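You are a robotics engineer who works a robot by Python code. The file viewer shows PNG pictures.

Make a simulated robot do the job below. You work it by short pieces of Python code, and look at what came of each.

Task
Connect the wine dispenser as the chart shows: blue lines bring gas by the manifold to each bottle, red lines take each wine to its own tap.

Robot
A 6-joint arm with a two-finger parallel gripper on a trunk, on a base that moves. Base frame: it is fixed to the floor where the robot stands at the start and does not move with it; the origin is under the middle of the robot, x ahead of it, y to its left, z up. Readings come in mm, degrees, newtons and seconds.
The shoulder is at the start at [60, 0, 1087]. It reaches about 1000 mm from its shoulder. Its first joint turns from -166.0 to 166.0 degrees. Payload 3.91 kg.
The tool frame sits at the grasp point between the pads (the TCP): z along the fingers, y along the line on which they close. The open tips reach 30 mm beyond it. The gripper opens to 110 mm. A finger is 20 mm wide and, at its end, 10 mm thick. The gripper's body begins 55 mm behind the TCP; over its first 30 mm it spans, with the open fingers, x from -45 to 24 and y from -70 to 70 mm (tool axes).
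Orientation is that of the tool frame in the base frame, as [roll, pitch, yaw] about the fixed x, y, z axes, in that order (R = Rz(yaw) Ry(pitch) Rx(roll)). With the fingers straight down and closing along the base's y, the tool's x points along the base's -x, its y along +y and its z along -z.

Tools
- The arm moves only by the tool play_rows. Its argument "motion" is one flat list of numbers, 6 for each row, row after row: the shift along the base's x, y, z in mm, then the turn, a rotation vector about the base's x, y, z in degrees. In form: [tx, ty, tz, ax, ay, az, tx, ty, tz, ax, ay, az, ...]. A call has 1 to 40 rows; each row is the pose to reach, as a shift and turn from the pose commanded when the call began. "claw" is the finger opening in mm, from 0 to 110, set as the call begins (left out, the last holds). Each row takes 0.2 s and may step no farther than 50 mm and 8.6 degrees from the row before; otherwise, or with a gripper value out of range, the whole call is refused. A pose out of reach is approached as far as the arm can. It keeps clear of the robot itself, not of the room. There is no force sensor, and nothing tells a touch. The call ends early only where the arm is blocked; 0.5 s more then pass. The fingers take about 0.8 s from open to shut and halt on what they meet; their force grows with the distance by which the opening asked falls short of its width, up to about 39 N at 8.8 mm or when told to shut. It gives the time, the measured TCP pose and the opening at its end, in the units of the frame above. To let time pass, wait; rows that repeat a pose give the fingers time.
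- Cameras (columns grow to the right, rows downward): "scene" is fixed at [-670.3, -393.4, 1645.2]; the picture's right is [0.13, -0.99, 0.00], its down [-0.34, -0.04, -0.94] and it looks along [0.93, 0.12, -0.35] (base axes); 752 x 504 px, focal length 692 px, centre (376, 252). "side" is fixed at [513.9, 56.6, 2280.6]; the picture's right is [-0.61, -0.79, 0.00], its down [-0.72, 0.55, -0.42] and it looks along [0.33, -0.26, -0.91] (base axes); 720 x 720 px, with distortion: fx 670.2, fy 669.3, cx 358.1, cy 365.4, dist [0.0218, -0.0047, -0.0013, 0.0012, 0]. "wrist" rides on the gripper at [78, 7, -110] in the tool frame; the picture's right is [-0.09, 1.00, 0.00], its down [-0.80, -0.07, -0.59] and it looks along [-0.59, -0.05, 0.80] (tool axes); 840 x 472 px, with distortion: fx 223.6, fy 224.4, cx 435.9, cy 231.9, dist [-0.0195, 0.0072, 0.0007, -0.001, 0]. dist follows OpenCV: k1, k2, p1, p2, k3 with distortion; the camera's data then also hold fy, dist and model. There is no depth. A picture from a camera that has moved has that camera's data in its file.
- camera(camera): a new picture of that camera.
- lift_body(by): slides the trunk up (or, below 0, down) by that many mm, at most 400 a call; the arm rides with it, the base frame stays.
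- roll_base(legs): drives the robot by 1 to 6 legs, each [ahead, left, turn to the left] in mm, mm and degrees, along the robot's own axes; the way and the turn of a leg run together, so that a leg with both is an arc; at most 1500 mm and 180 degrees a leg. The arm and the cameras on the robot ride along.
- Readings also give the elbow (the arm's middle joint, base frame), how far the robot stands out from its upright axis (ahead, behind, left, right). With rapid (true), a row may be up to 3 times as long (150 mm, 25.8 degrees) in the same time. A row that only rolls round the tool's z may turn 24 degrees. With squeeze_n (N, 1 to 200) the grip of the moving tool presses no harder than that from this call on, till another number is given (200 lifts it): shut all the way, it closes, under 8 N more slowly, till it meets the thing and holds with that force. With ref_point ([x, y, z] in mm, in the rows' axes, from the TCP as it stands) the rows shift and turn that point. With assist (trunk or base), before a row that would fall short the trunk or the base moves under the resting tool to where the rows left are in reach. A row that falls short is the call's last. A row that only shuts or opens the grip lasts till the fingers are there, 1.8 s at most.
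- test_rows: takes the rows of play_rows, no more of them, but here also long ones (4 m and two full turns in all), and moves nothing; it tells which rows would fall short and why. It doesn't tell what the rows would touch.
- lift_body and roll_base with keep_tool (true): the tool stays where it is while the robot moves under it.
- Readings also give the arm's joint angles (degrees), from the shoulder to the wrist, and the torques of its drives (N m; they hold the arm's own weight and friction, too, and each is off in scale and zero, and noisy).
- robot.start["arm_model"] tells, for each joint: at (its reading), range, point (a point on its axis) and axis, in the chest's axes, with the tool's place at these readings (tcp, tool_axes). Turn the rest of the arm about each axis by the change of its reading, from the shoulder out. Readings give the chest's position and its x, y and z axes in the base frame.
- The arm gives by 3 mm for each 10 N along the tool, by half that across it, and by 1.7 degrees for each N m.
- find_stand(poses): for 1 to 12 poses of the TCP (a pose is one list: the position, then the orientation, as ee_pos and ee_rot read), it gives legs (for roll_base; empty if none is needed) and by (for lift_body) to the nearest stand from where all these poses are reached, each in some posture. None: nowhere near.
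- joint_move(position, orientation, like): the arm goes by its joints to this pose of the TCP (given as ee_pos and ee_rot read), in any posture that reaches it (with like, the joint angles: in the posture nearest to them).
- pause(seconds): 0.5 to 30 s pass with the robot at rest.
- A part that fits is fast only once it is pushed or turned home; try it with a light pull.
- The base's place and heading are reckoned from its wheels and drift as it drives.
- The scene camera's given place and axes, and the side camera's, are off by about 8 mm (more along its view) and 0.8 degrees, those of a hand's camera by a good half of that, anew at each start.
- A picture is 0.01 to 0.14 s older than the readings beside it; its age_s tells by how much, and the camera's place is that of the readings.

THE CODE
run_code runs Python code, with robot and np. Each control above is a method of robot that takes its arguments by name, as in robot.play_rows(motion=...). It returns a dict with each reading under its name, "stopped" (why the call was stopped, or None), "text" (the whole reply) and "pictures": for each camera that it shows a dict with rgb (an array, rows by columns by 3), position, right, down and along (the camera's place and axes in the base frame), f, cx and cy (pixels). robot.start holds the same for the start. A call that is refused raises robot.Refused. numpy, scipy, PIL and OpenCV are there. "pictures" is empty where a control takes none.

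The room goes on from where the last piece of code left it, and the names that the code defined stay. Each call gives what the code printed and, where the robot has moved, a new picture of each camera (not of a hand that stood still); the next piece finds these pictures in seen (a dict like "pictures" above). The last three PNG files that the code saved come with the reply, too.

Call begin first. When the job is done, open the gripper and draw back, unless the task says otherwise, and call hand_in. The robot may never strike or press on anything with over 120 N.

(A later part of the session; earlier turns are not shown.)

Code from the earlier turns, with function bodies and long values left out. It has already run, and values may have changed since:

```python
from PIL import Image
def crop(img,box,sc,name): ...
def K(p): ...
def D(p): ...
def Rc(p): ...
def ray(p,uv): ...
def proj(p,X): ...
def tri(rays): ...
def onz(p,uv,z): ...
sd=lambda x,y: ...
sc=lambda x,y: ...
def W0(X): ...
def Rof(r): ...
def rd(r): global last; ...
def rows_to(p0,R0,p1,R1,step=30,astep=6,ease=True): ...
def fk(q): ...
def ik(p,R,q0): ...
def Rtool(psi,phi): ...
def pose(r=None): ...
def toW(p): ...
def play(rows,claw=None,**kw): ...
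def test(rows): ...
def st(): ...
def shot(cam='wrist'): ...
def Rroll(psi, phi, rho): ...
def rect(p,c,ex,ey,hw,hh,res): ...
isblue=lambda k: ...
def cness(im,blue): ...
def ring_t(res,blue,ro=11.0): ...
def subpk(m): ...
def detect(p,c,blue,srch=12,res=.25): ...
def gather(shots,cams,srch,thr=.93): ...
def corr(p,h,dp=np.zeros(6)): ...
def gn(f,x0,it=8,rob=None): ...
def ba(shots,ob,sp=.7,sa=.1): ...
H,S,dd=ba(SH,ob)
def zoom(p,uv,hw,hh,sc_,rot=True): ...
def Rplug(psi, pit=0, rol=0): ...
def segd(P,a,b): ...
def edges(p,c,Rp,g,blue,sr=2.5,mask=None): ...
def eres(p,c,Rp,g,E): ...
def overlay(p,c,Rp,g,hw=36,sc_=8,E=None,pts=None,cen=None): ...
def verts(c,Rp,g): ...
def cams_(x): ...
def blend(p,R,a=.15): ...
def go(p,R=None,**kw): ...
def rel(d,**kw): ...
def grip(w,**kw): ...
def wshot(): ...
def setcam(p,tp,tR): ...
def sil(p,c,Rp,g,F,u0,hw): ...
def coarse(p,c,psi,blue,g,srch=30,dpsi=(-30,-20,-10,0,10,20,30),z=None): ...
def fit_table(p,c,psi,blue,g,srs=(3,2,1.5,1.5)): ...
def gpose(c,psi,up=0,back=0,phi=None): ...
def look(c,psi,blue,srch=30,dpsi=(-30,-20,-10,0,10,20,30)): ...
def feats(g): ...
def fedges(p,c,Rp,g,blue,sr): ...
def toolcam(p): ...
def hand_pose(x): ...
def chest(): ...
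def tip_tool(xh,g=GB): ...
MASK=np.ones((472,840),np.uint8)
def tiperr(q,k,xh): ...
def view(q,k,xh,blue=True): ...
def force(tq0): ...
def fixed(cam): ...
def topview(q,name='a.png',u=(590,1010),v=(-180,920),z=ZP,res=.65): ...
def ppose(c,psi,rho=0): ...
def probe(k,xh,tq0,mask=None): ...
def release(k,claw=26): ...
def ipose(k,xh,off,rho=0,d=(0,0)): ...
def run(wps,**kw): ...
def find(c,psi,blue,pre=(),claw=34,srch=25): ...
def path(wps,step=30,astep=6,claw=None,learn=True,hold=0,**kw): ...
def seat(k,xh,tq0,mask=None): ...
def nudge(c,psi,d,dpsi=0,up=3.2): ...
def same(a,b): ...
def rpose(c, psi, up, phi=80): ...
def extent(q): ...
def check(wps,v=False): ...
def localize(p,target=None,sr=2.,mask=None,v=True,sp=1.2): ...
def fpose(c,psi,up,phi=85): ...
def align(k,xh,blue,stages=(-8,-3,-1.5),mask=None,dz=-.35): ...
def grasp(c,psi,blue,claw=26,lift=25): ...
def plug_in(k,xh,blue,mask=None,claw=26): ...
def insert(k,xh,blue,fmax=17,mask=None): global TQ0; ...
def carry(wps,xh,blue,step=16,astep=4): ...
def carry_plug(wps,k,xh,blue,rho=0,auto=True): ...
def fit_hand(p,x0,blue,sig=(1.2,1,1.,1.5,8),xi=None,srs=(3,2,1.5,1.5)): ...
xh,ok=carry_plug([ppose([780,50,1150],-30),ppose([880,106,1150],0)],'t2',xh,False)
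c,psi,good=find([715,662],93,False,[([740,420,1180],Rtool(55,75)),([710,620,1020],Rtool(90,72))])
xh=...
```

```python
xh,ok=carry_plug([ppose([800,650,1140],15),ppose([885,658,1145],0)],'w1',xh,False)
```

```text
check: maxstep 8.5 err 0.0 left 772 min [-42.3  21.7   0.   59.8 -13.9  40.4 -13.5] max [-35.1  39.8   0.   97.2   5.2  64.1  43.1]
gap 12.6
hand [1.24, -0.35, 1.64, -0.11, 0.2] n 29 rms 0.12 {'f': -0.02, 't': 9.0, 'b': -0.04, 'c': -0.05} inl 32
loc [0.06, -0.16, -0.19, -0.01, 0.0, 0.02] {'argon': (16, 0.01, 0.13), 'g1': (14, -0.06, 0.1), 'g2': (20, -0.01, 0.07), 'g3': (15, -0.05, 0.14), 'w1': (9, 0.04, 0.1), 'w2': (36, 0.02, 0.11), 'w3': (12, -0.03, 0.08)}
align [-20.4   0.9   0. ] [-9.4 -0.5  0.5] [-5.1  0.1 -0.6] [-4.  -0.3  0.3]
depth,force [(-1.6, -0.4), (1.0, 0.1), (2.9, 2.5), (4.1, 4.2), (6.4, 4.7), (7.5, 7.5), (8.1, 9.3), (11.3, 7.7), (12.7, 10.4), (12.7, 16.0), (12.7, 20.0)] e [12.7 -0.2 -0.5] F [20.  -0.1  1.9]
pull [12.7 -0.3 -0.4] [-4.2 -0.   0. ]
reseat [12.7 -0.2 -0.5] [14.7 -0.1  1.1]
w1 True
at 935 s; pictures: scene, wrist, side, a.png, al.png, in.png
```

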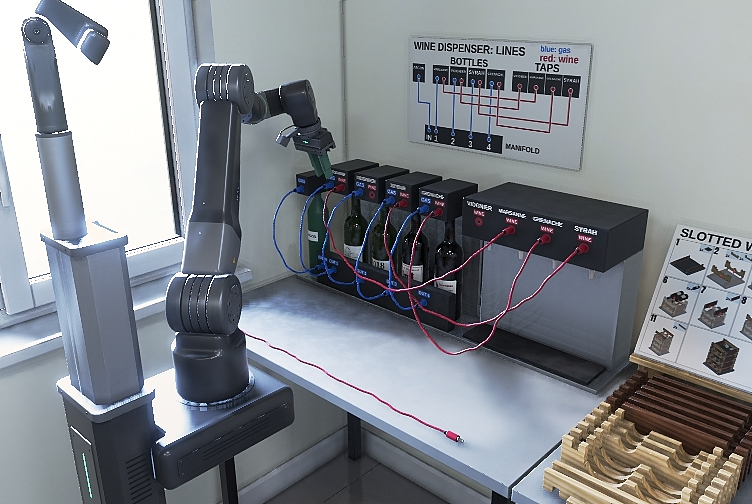

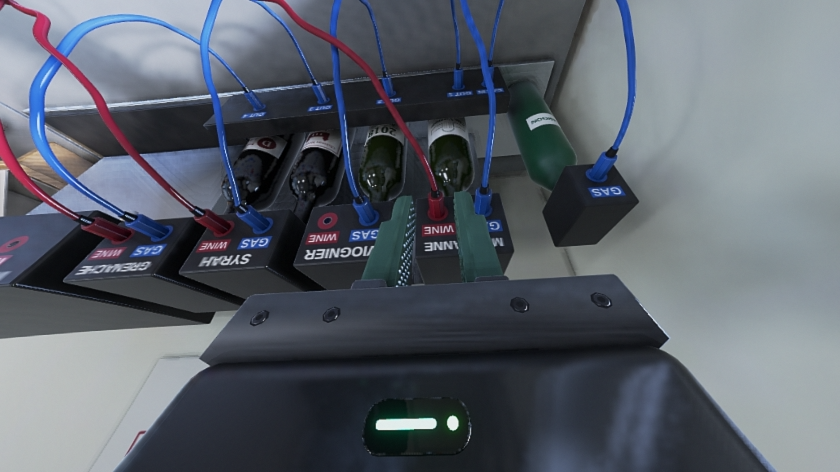

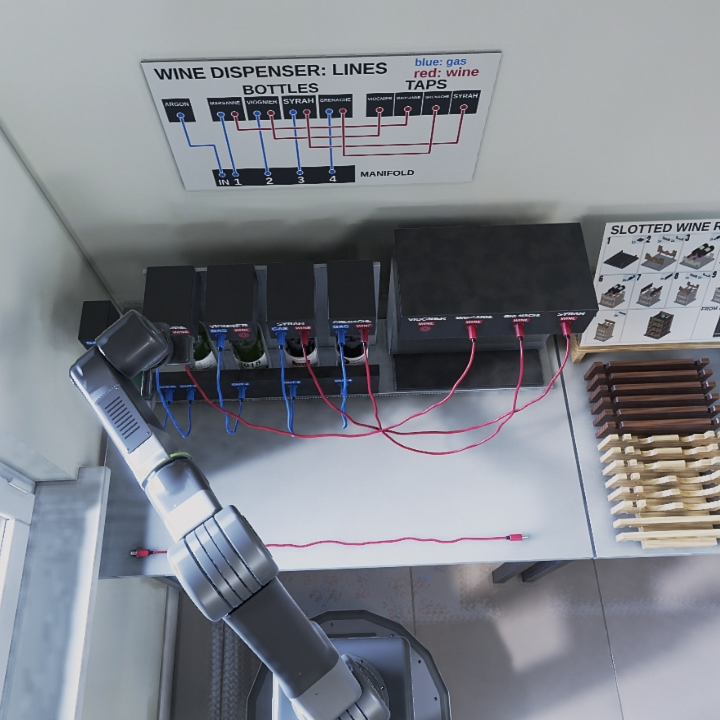

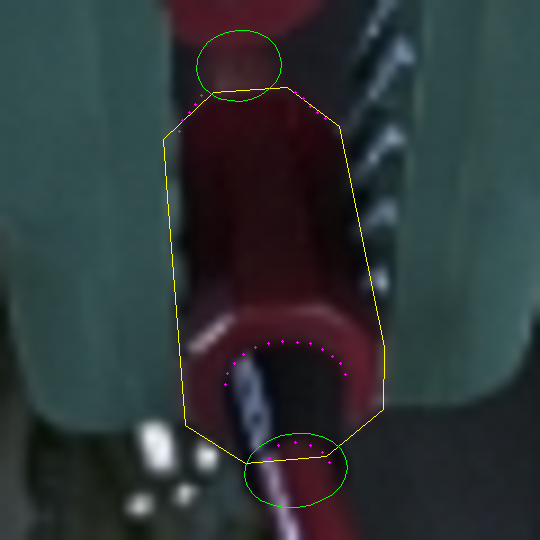

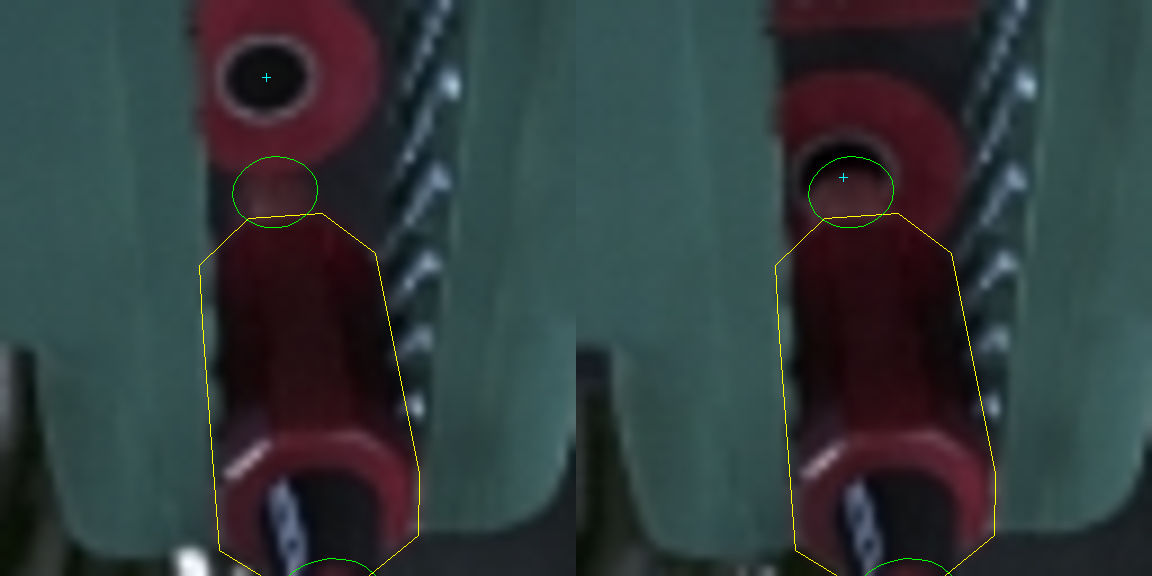

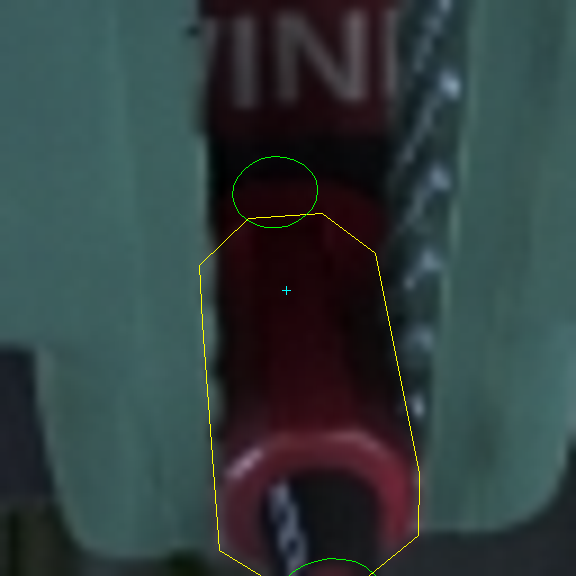

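```python
c,psi,good=find([648.2,-1.5],-90,False,[([770,560,1210],Rtool(0,75)),([720,200,1180],Rtool(-40,75)),([650,30,1020],Rtool(-85,72))])
if good:
    xh=grasp(c,psi,False)
    carry([ppose([680,-30,880],-85),ppose([735,-30,1050],-65)],xh,False)
    p=wshot();x2,im=fit_hand(p,xh,False,sig=(.7,.5,.7,1,4));Image.fromarray(im).save('a.png')
```

```text
check: maxstep 16.1 err 0.0 left 755 min [-36.    6.7   0.   63.  -70.5  16.   30.3] max [ 40.1  48.4   0.  112.8  -7.8  68.8 117.7]
plug [647.5  -2.2 807.3] -90.4 score 0.75 n 69 rms 0.13 meas-cmd [ 0.7 -1.  -0. ]
plug [647.6  -1.8 807.3] -90.4 score 0.74 n 81 rms 0.17 meas-cmd [-0.5 -0.6  0.3]
touch [(-1.5, 0.7), (-2.5, 2.4), (-3.5, -2.8), (-4.5, -7.0)] -2.8
hand [1.57, 0.98, 2.14, 0.76, -0.49] n 33 rms 0.21 {'f': -0.0, 't': -0.03, 'b': -0.07, 'c': -0.01} inl 36
gap 13.0 12.5 12.5 dz -0.5
hand [1.5, -0.3, 1.56, 0.14, -1.03] n 33 rms 0.23 {'f': 0.05, 't': -0.12, 'b': -0.08, 'c': -0.03} inl 36
check: maxstep 15.7 err 0.0 left 359 min [ 35.1  32.    0.   87.7 -66.2  16.2  38.5] max [ 40.5  50.2   0.  109.3 -14.3  43.5 111.4]
hand [1.68, -0.26, 1.4, -0.15, -1.77] n 33 rms 0.27 {'f': -0.01, 't': -0.29, 'b': -0.17, 'c': -0.16} inl 36
at 962 s; pictures: scene, wrist, side, f.png, g.png, a.png
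```

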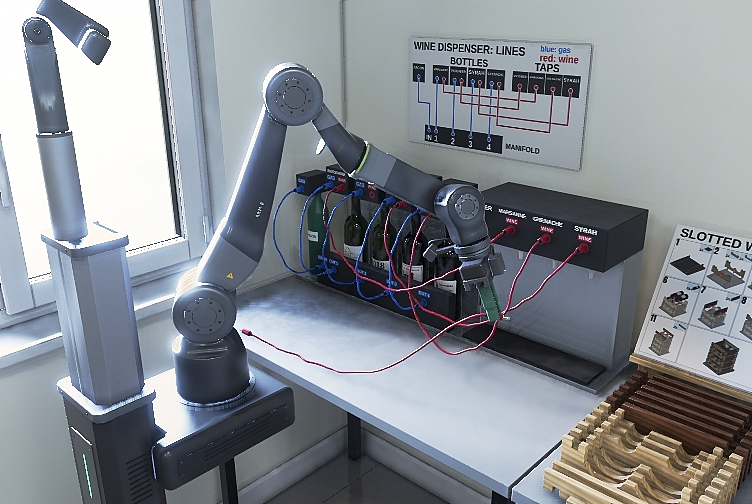

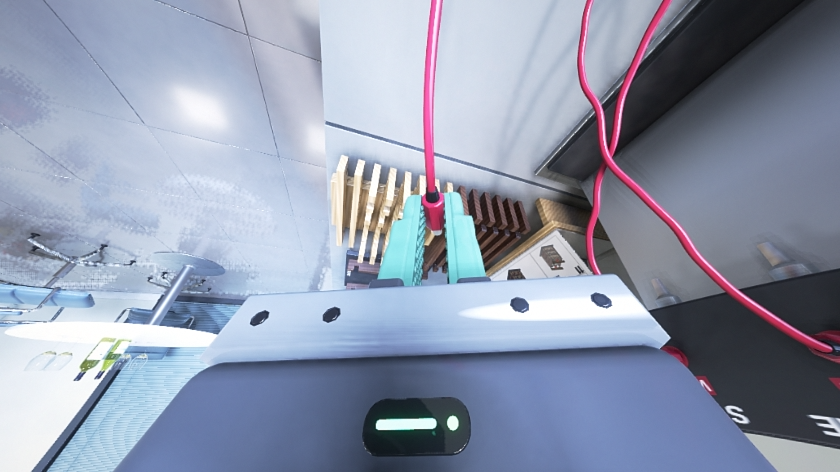

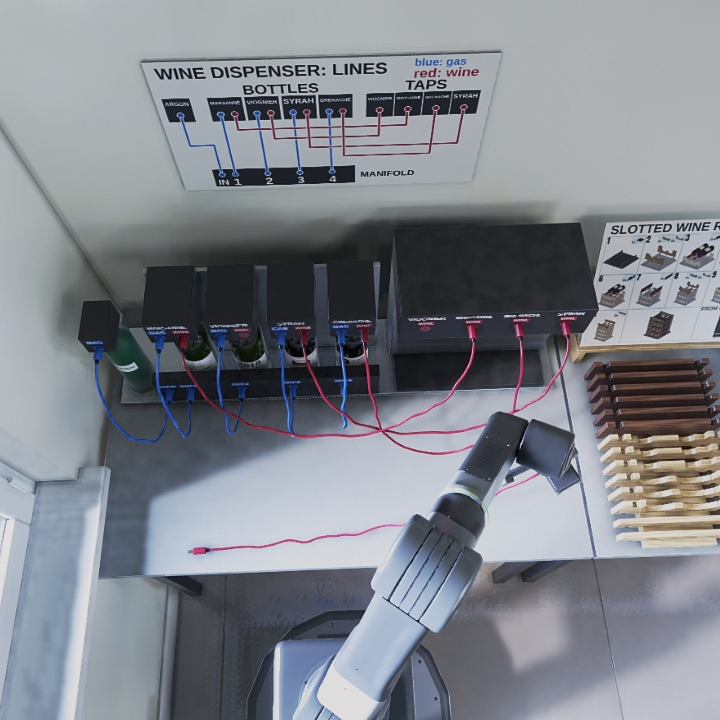

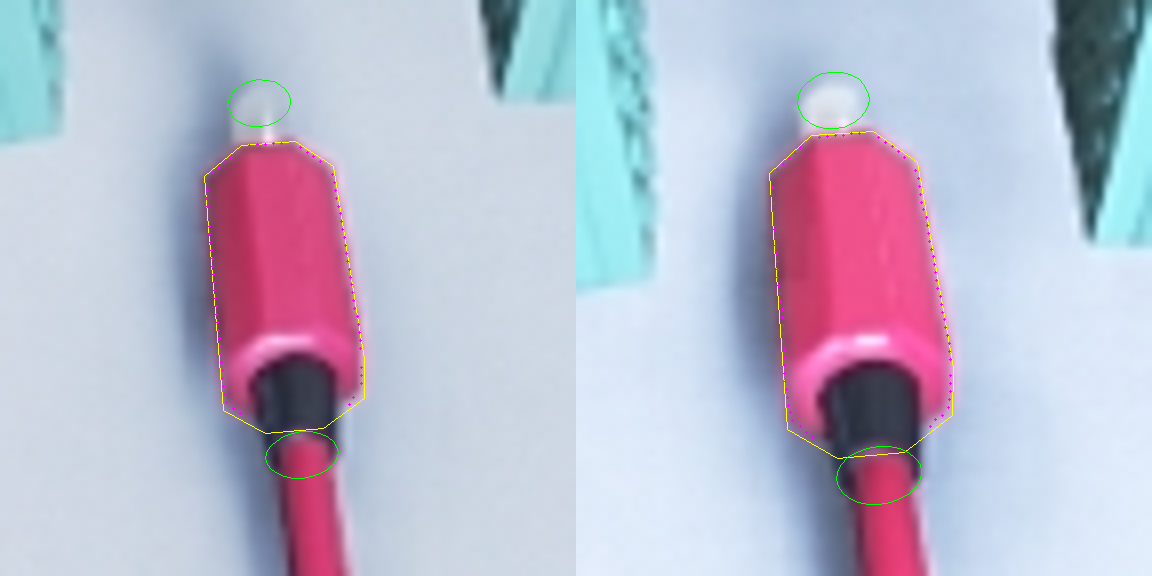

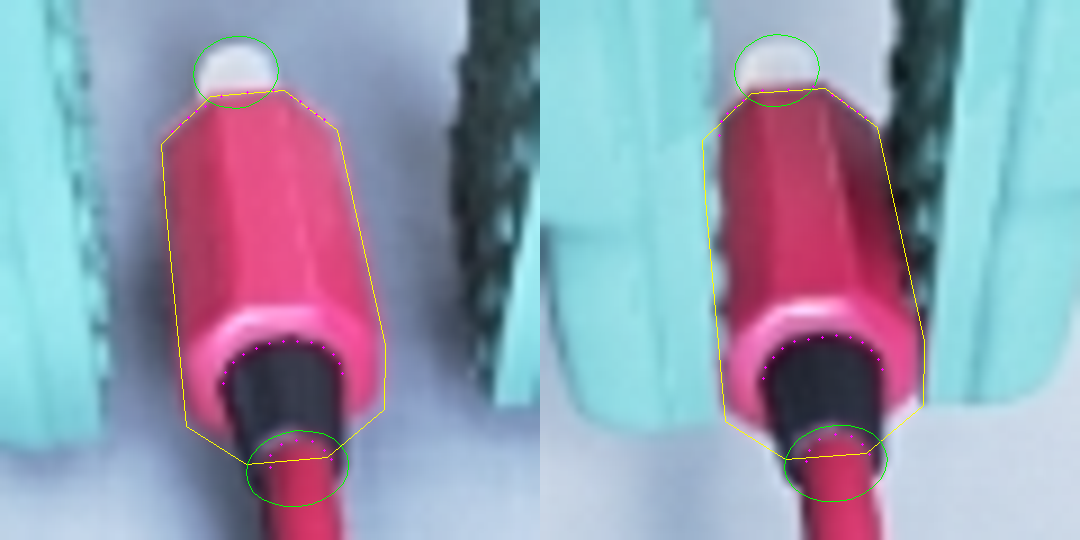

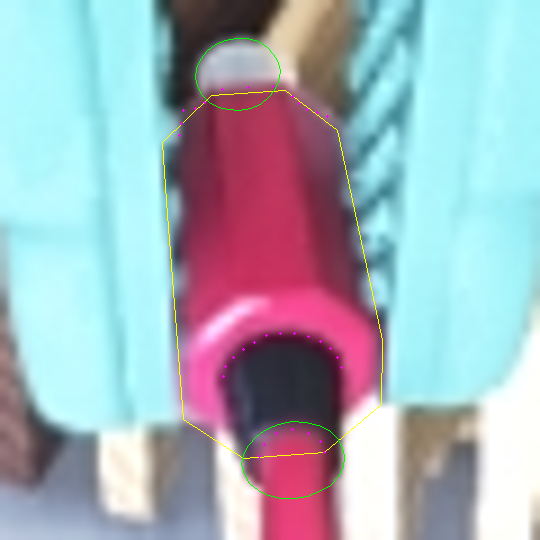

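```python
xh=np.array([1.5,-.3,1.6,-.2,-.4])
xh,ok=carry_plug([ppose([810,40,1170],-30),ppose([880,140,1180],0),ppose([905,196,1150],0)],'t1',xh,False)
if ok:
    run([([830,160,1210],Rtool(0,72))]);topview(fixed('side'),'b3.png')
```

```text
check: maxstep 6.5 err 0.0 left 419 min [ 11.8  25.5   0.   66.  -11.7  45.9 -21.7] max [34.  34.1  0.  86.   7.2 65.8 31.7]
gap 12.5
hand [1.84, -0.09, 1.83, -0.49, -0.63] n 33 rms 0.23 {'f': -0.03, 't': -0.06, 'b': -0.1, 'c': -0.08} inl 36
loc [0.26, -0.03, -0.08, -0.02, -0.02, 0.07] {'g3': (4, -0.13, 0.05), 'g4': (17, -0.0, 0.08), 't1': (9, 0.01, 0.08), 't2': (17, 0.04, 0.1), 't3': (9, -0.0, 0.1), 't4': (6, 0.05, 0.05), 'w3': (13, 0.09, 0.11), 'w4': (15, 0.03, 0.14)}
align [-19.9   1.5  -0.5] [-9.8 -0.7  0.2] [-5.  -0.7  0.2] [-3.8  0.1 -0.8] [-2.7 -0.5  0.3] [-2.8  0.5  0.4] [-2.8  0.5  0.3]
depth,force [(-1.7, 0.4), (1.5, -0.0), (3.0, 3.1), (5.5, 2.9), (6.3, 4.6), (7.3, 8.2), (8.0, 9.5), (12.2, 7.7), (12.2, 10.2), (12.2, 15.4), (12.2, 20.1)] e [12.2 -0.  -0.7] F [20.1  1.   4.9]
pull [12.3 -0.  -0.6] [-6.6  0.7  2.9]
reseat [12.2 -0.1 -0.6] [13.9  0.3  4.6]
t1 True
check: maxstep 2.7 err 0.0 left 423 min [ 13.7  22.2   0.   66.8   5.1  66.  -20.7] max [ 18.8  28.1   0.   74.4   6.2  66.4 -15.5]
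at 998 s; pictures: scene, wrist, side, al.png, in.png, b3.png
```

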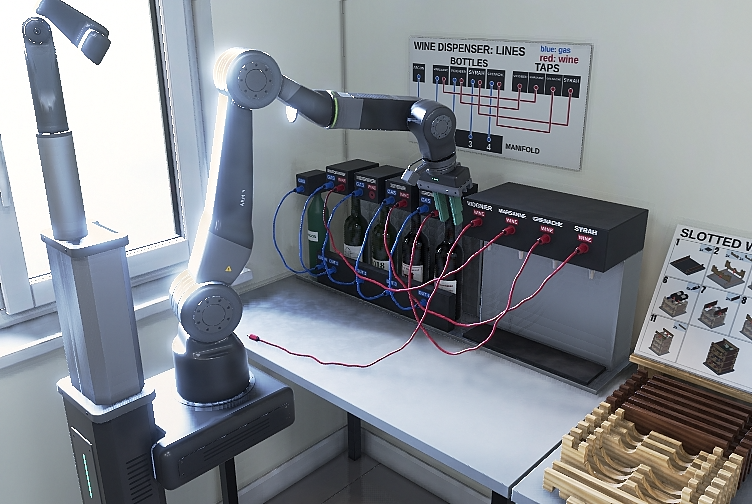

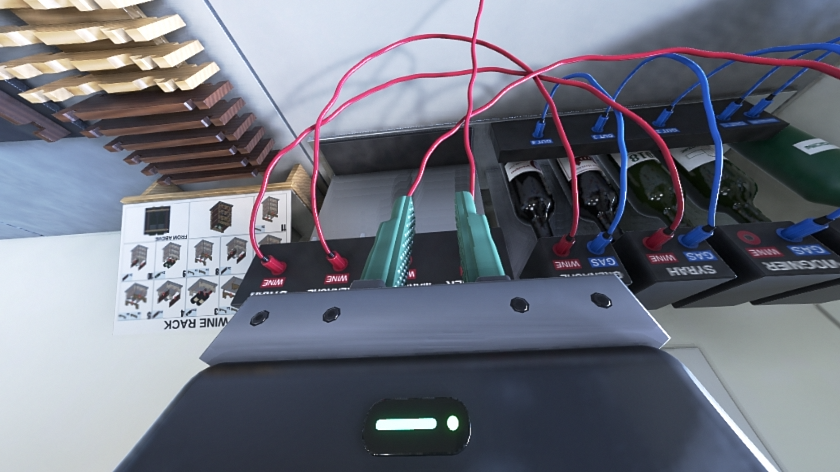

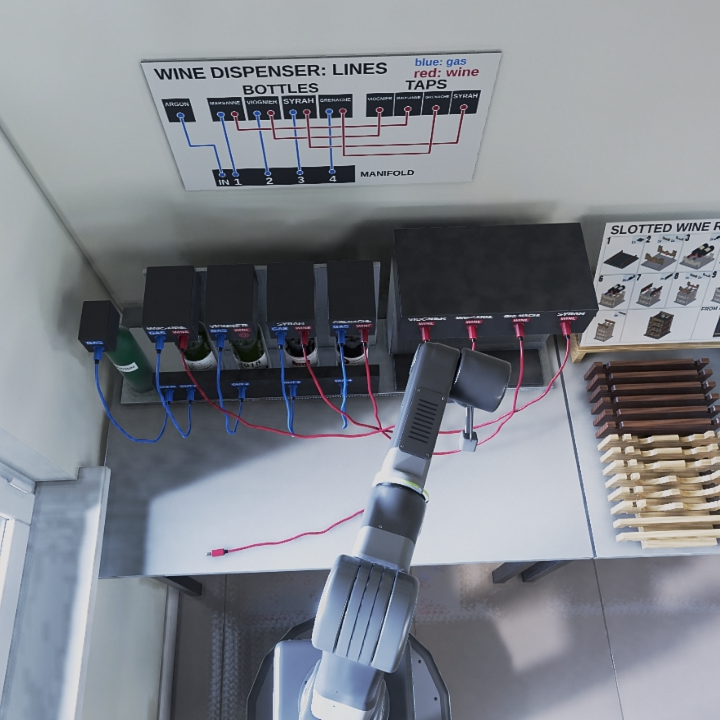

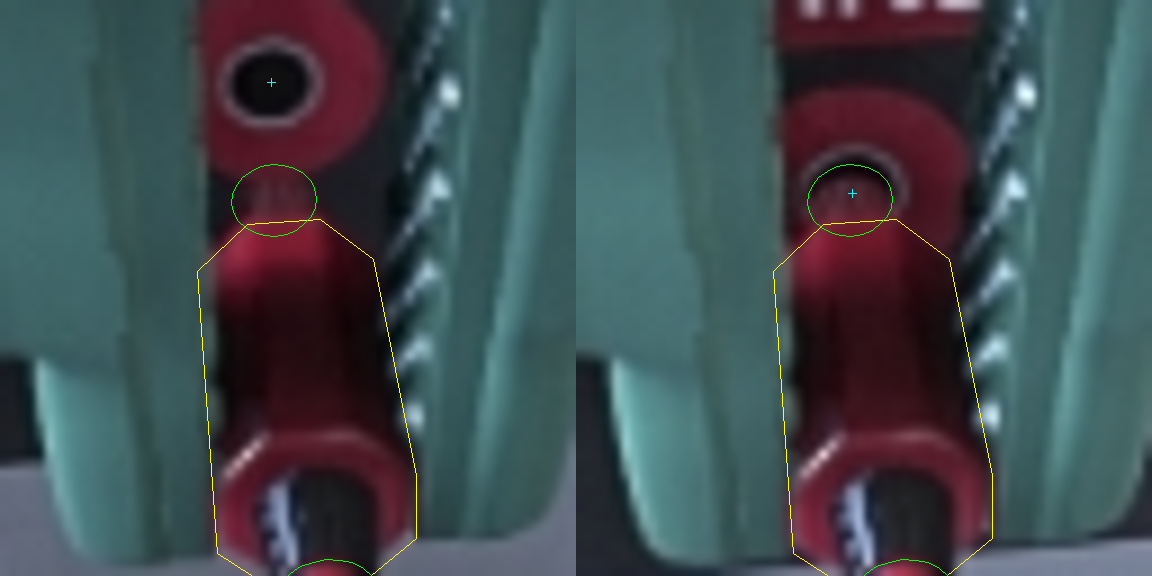

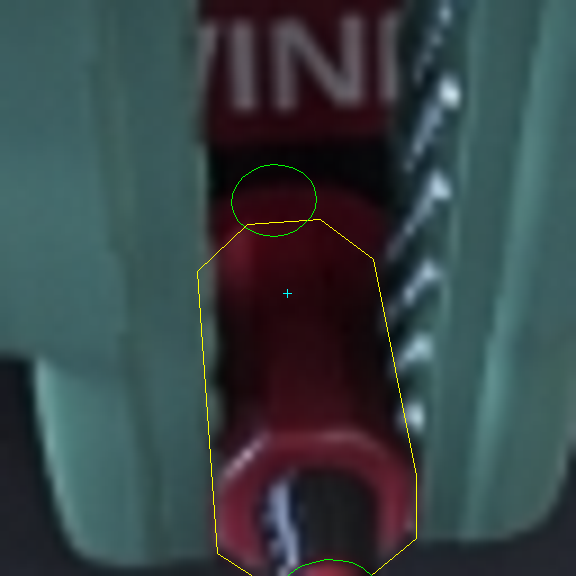

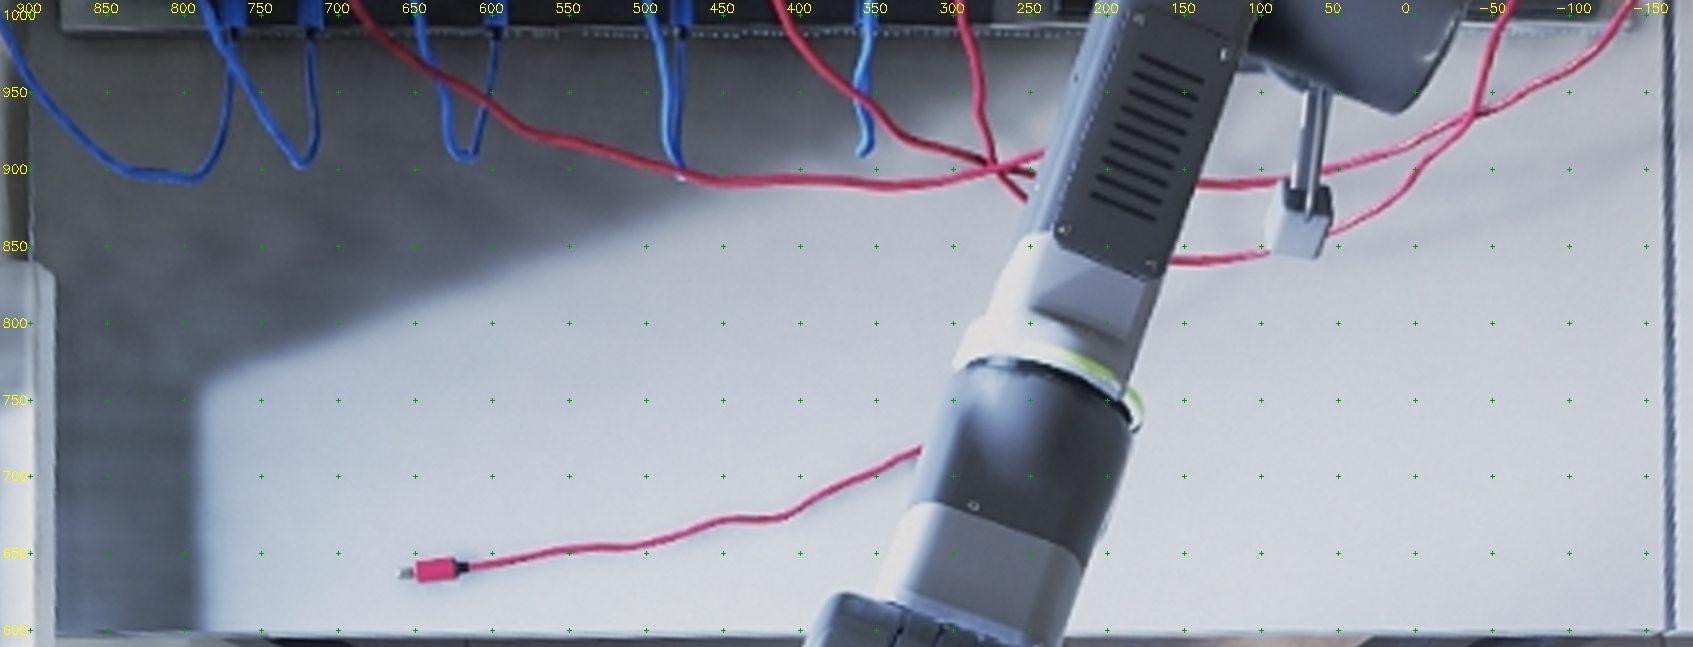

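```python
c,psi,good=find([639,637],97,False,[([720,420,1190],Rtool(55,75)),([650,600,1020],Rtool(92,72))])
if good:
    xh=grasp(c,psi,False)
    carry([ppose([680,620,860],92),ppose([720,590,1000],65)],xh,False)
    p=wshot();x2,im=fit_hand(p,xh,False,sig=(.7,.5,.7,1,4));Image.fromarray(im).save('a.png')
```

```text
check: maxstep 7.7 err 0.0 left 663 min [ -38.3    6.2    0.    77.5    7.1   24.8 -100.2] max [ 16.7  43.3   0.  109.5  44.5  68.2 -24.4]
plug [640.  635.9 807.3] 95.9 score 0.64 n 58 rms 0.1 meas-cmd [-0.3 -0.7 -0.9]
plug [640.4 636.9 807.3] 95.6 score 0.56 n 69 rms 0.09 meas-cmd [0.4 0.7 0.1]
touch [(-1.5, -1.2), (-2.5, 0.1), (-3.5, -4.3)] -2.4
hand [1.64, 1.32, 2.2, 0.16, -1.28] n 30 rms 0.21 {'f': 0.02, 't': 9.0, 'b': 0.14, 'c': 0.14} inl 33
gap 13.2 12.5 12.5 dz 0.2
hand [1.5, -0.21, 1.74, -0.82, -1.12] n 31 rms 0.17 {'f': 0.0, 't': 0.3, 'b': 0.08, 'c': 0.15} inl 33
check: maxstep 9.7 err 0.0 left 665 min [-36.2  23.7   0.  104.8  18.4  24.4 -98.1] max [-32.8  45.1   0.  106.2  44.5  35.4 -46.1]
hand [1.55, -0.02, 1.88, -0.1, 3.25] n 32 rms 0.14 {'f': -0.12, 't': 0.11, 'b': -0.0, 'c': 0.05} inl 36
at 1021 s; pictures: scene, wrist, side, f.png, g.png, a.png
```

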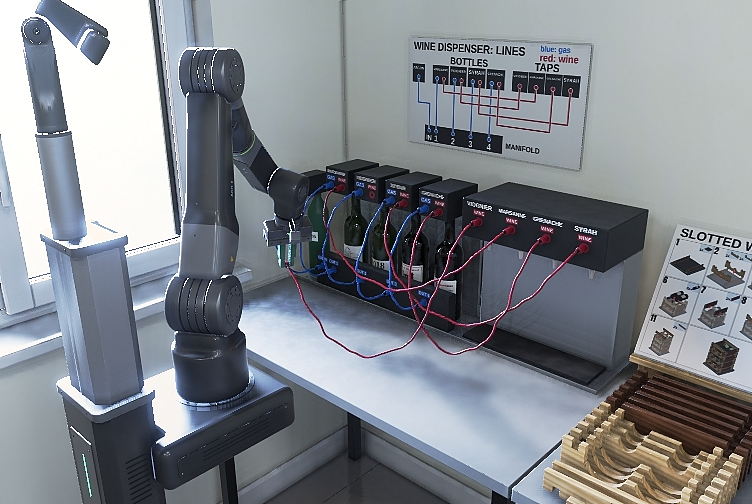

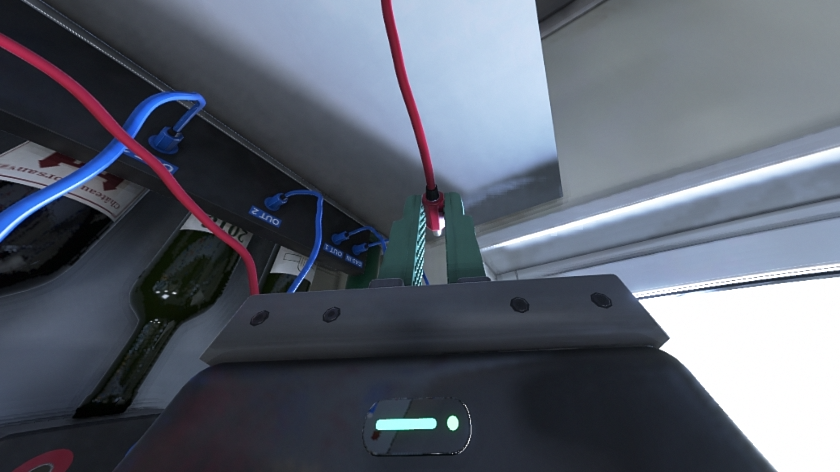

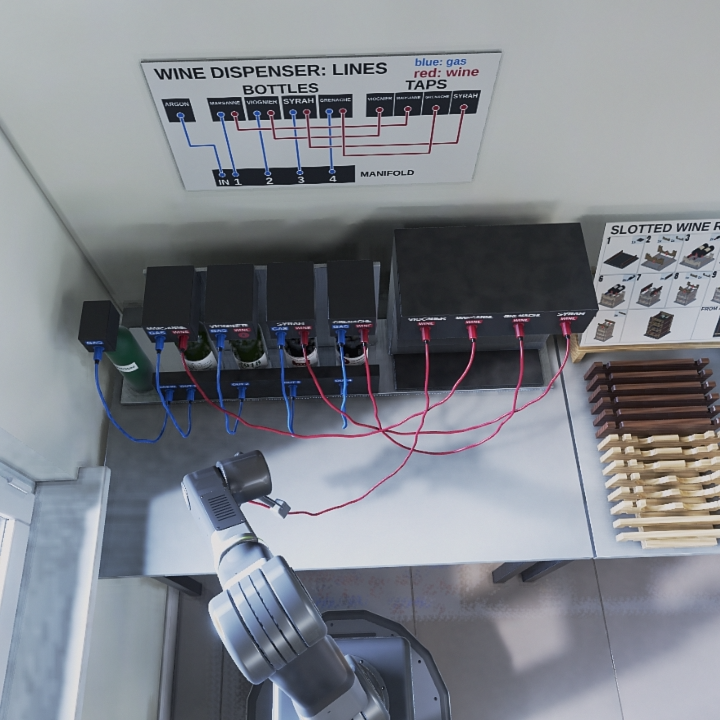

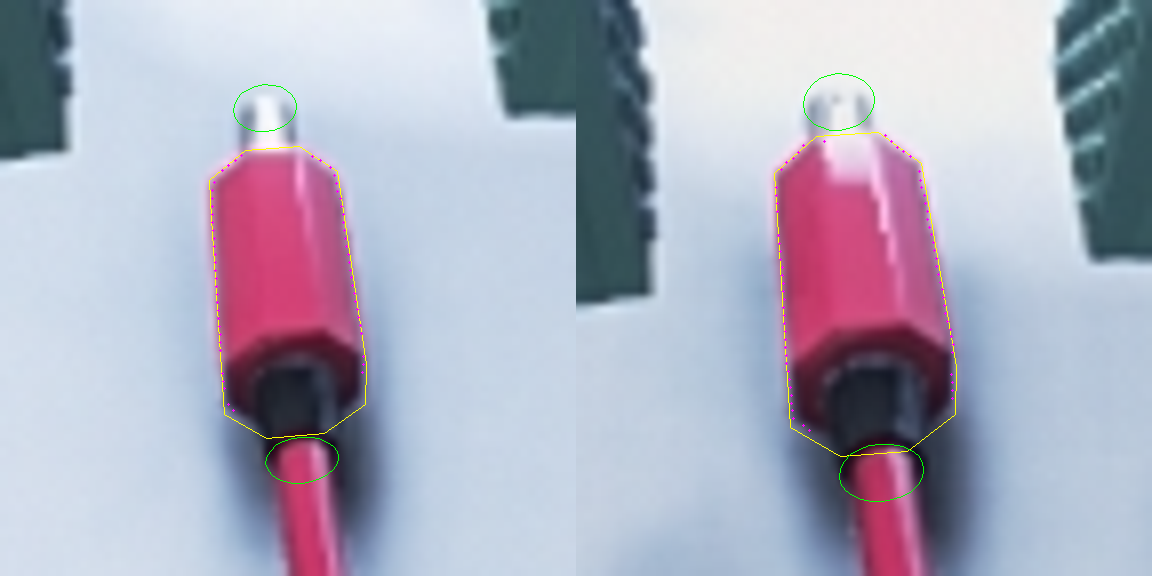

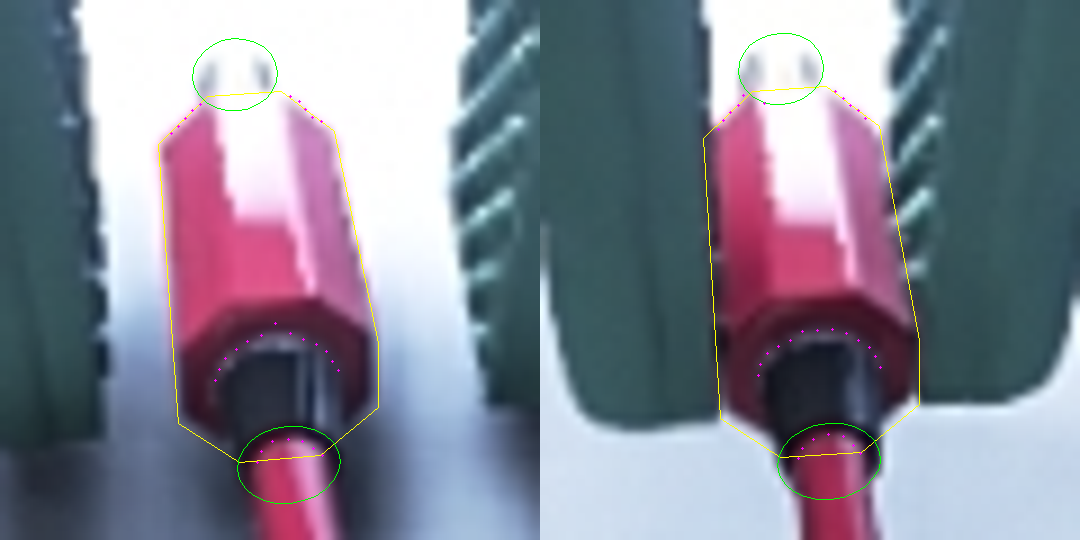

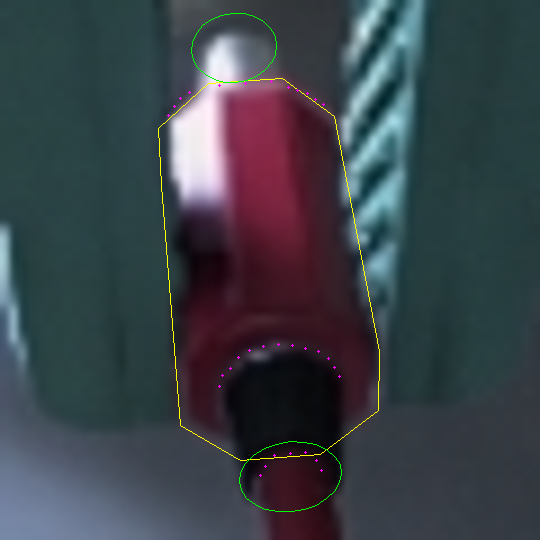

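```python
xh=np.array([1.55,-.2,1.75,-.3,2.6])
xh,ok=carry_plug([ppose([760,560,1130],25),ppose([880,544,1150],0)],'w2',xh,False)
```

```text
check: maxstep 9.4 err 0.0 left 660 min [-34.4  12.7   0.   66.6 -11.   36.5 -37. ] max [-24.8  34.9   0.  104.9  14.7  62.8  32.6]
gap 12.5
hand [1.43, -0.21, 1.5, 0.06, 2.53] n 30 rms 0.17 {'f': -0.01, 't': -0.02, 'b': -0.07, 'c': -0.06} inl 32
loc [-0.89, -0.71, -0.09, -0.02, -0.03, 0.01] {'g1': (18, -0.03, 0.14), 'g2': (15, -0.0, 0.06), 'g3': (18, -0.04, 0.12), 'g4': (19, 0.03, 0.2), 'w1': (17, 0.04, 0.1), 'w2': (8, 0.06, 0.08), 'w3': (22, 0.06, 0.14), 'w4': (13, -0.02, 0.14)}
align [-20.3  -0.3   1.2] [-9.5 -0.  -0.5] [-4.5 -0.2 -0.2] [-3.3  0.6 -0.2] [-2.9 -0.7 -0.1] [-3.2  0.1  0.9] [-3.4 -0.5 -0. ]
depth,force [(-0.8, 0.0), (0.7, 1.4), (2.1, 3.1), (4.9, 3.4), (5.8, 6.3), (6.7, 9.1), (9.8, 7.9), (11.3, 9.3), (11.4, 13.0), (11.4, 17.8)] e [11.4 -0.2  0.1] F [17.8 -0.1  0.7]
pull [11.2 -0.2  0.3] [-3.1 -1.4 -1.4]
reseat [11.4 -0.2  0.1] [18.5 -0.5  0.6]
w2 True
at 1051 s; pictures: scene, wrist, side, a.png, al.png, in.png
```

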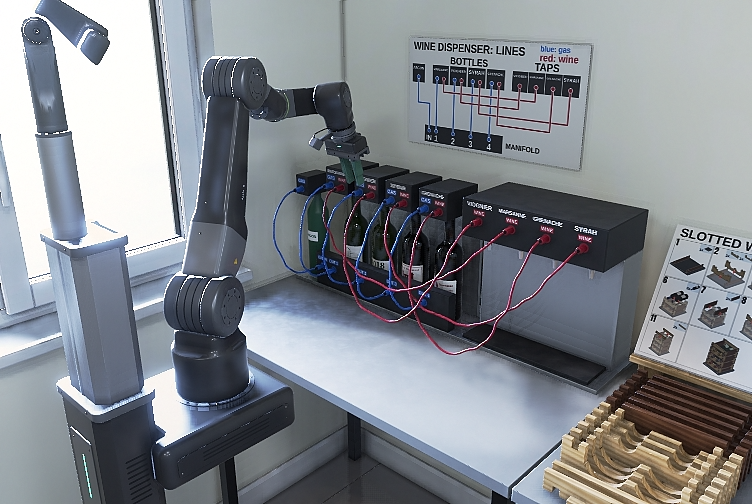

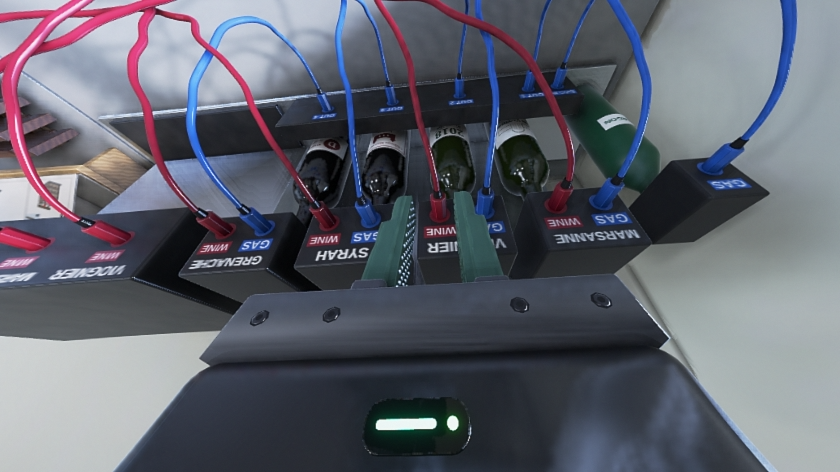

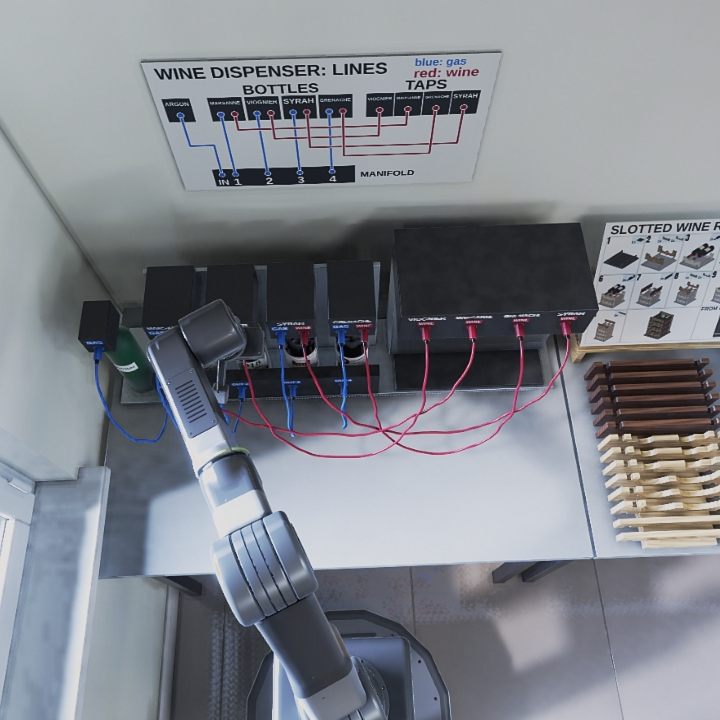

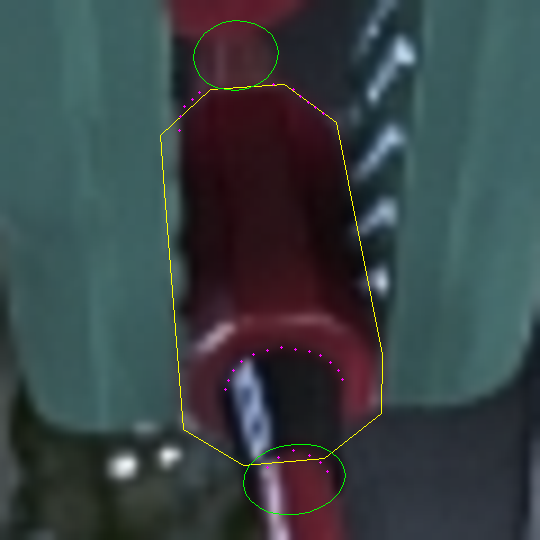

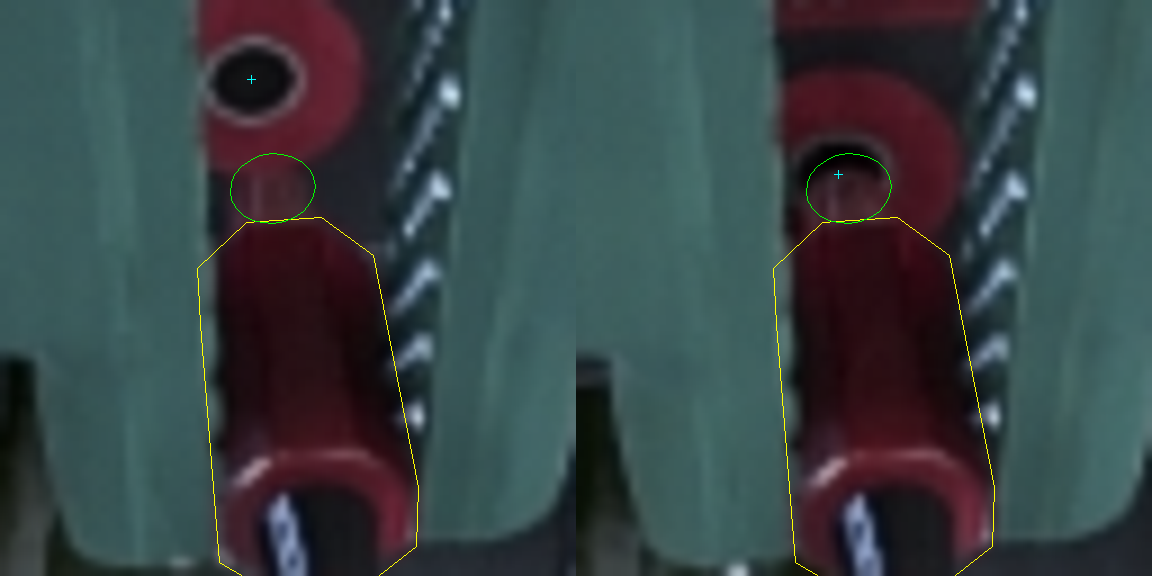

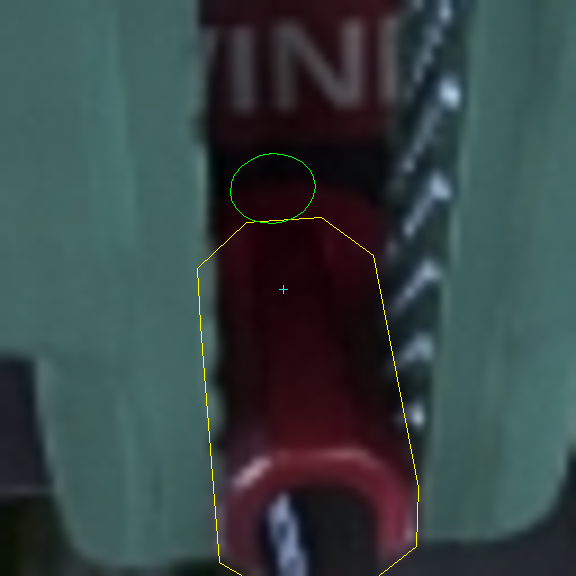

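```python
print(st())
r=run([([800,480,1250],Rtool(0,78)),([700,420,1260],Rtool(0,80))])
print(st())
import inspect
print({k:np.round(v,1).tolist() for k,v in S.items()})
```

```text
p [ 920.4  542.3 1209.1] z [ 30.   1. -95.] gap 25.7 q [-25.0, 31.0, 0.0, 64.4, -7.5, 68.5, 26.3] t 1050.7
None
check: maxstep 3.5 err 0.0 left 648 min [-25.    0.9   0.   67.7  -7.2  69.5  20. ] max [-19.9  28.    0.   90.9  -3.4  78.8  26.1]
p [ 699.1  419.9 1260.3] z [ 17.  -0. -98.] gap 25.7 q [-19.9, 0.7, 0.0, 90.7, -3.5, 79.1, 20.0] t 1053.4
None
{'argon': [989.3, 829.8, 1100.4], 'g1': [989.9, 702.4, 1135.1], 'w1': [990.1, 658.5, 1135.1], 'g2': [990.3, 587.6, 1135.2], 'w2': [990.4, 543.7, 1135.2], 'g3': [990.4, 472.8, 1135.3], 'w3': [990.6, 428.9, 1135.3], 'g4': [990.8, 358.0, 1135.3], 'w4': [990.9, 314.1, 1135.4], 't1': [991.2, 196.2, 1135.4], 't2': [991.5, 106.4, 1135.4], 't3': [992.0, 16.0, 1135.3], 't4': [992.1, -73.9, 1135.5], 'in': [989.4, 749.7, 876.4], 'o1': [989.6, 701.9, 876.3], 'o2': [990.2, 587.3, 875.6], 'o3': [990.5, 472.5, 875.7], 'o4': [990.8, 357.7, 875.8]}
at 1053 s; pictures: scene, wrist, side
```

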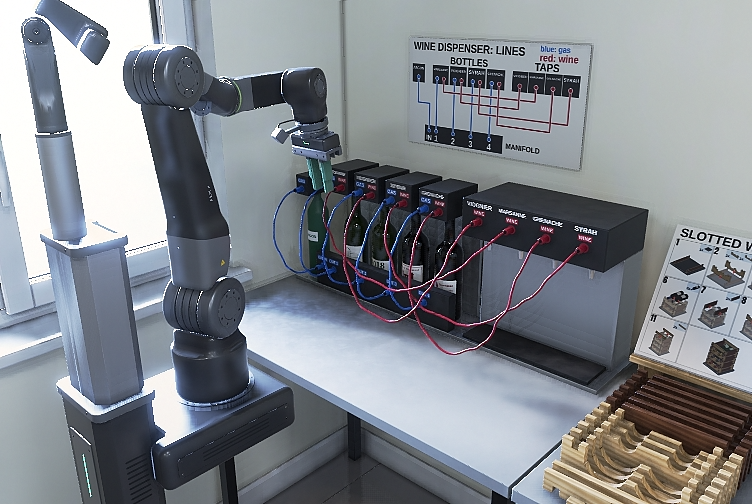

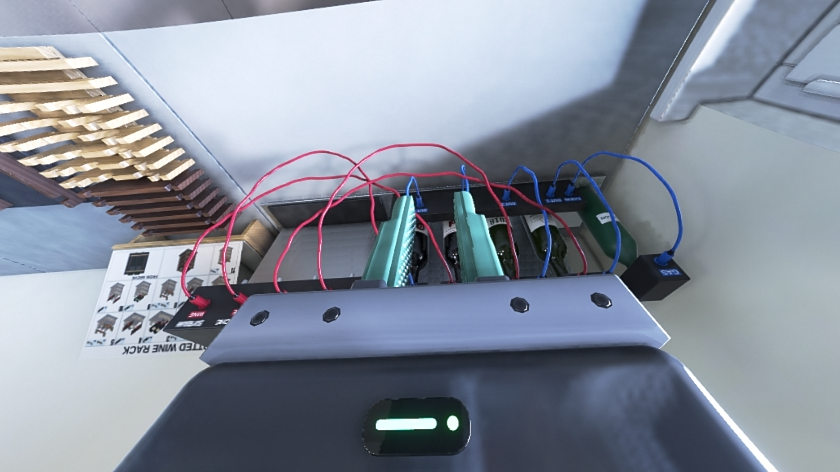

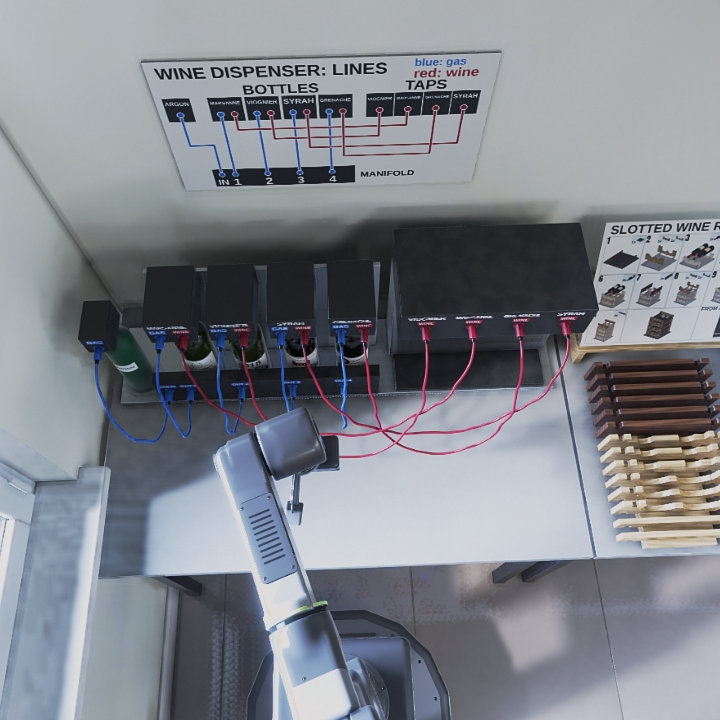

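```python
from PIL import Image
grip(110)
print(st())
outs=[]
run([([860,590,1240],Rtool(0,88))])
p1=wshot(); 
try:
    q1=localize(p1,mask=MASK)
except Exception as e:
    print('loc',e); q1=p1
Image.fromarray(p1['rgb']).save('final_chk_a.png')
run([([860,380,1240],Rtool(0,88))])
p2=wshot()
try:
    q2=localize(p2,mask=MASK)
except Exception as e:
    print('loc',e); q2=p2
Image.fromarray(p2['rgb']).save('final_chk_b.png')
print(st())
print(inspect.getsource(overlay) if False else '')
```

```text
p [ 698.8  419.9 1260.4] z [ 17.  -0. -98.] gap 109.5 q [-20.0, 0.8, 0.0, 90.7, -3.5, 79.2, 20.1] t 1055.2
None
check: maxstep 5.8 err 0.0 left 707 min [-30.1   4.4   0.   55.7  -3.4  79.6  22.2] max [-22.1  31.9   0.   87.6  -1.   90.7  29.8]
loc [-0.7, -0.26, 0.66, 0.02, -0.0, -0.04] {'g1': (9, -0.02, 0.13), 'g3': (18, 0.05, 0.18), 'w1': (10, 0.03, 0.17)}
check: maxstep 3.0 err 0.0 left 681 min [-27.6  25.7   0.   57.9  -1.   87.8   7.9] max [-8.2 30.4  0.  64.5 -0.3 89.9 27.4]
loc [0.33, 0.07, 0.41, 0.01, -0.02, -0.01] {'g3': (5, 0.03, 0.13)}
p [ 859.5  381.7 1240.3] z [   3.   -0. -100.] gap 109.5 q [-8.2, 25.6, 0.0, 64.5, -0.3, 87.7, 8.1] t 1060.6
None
at 1061 s; pictures: scene, wrist, side, final_chk_a.png, final_chk_b.png
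```

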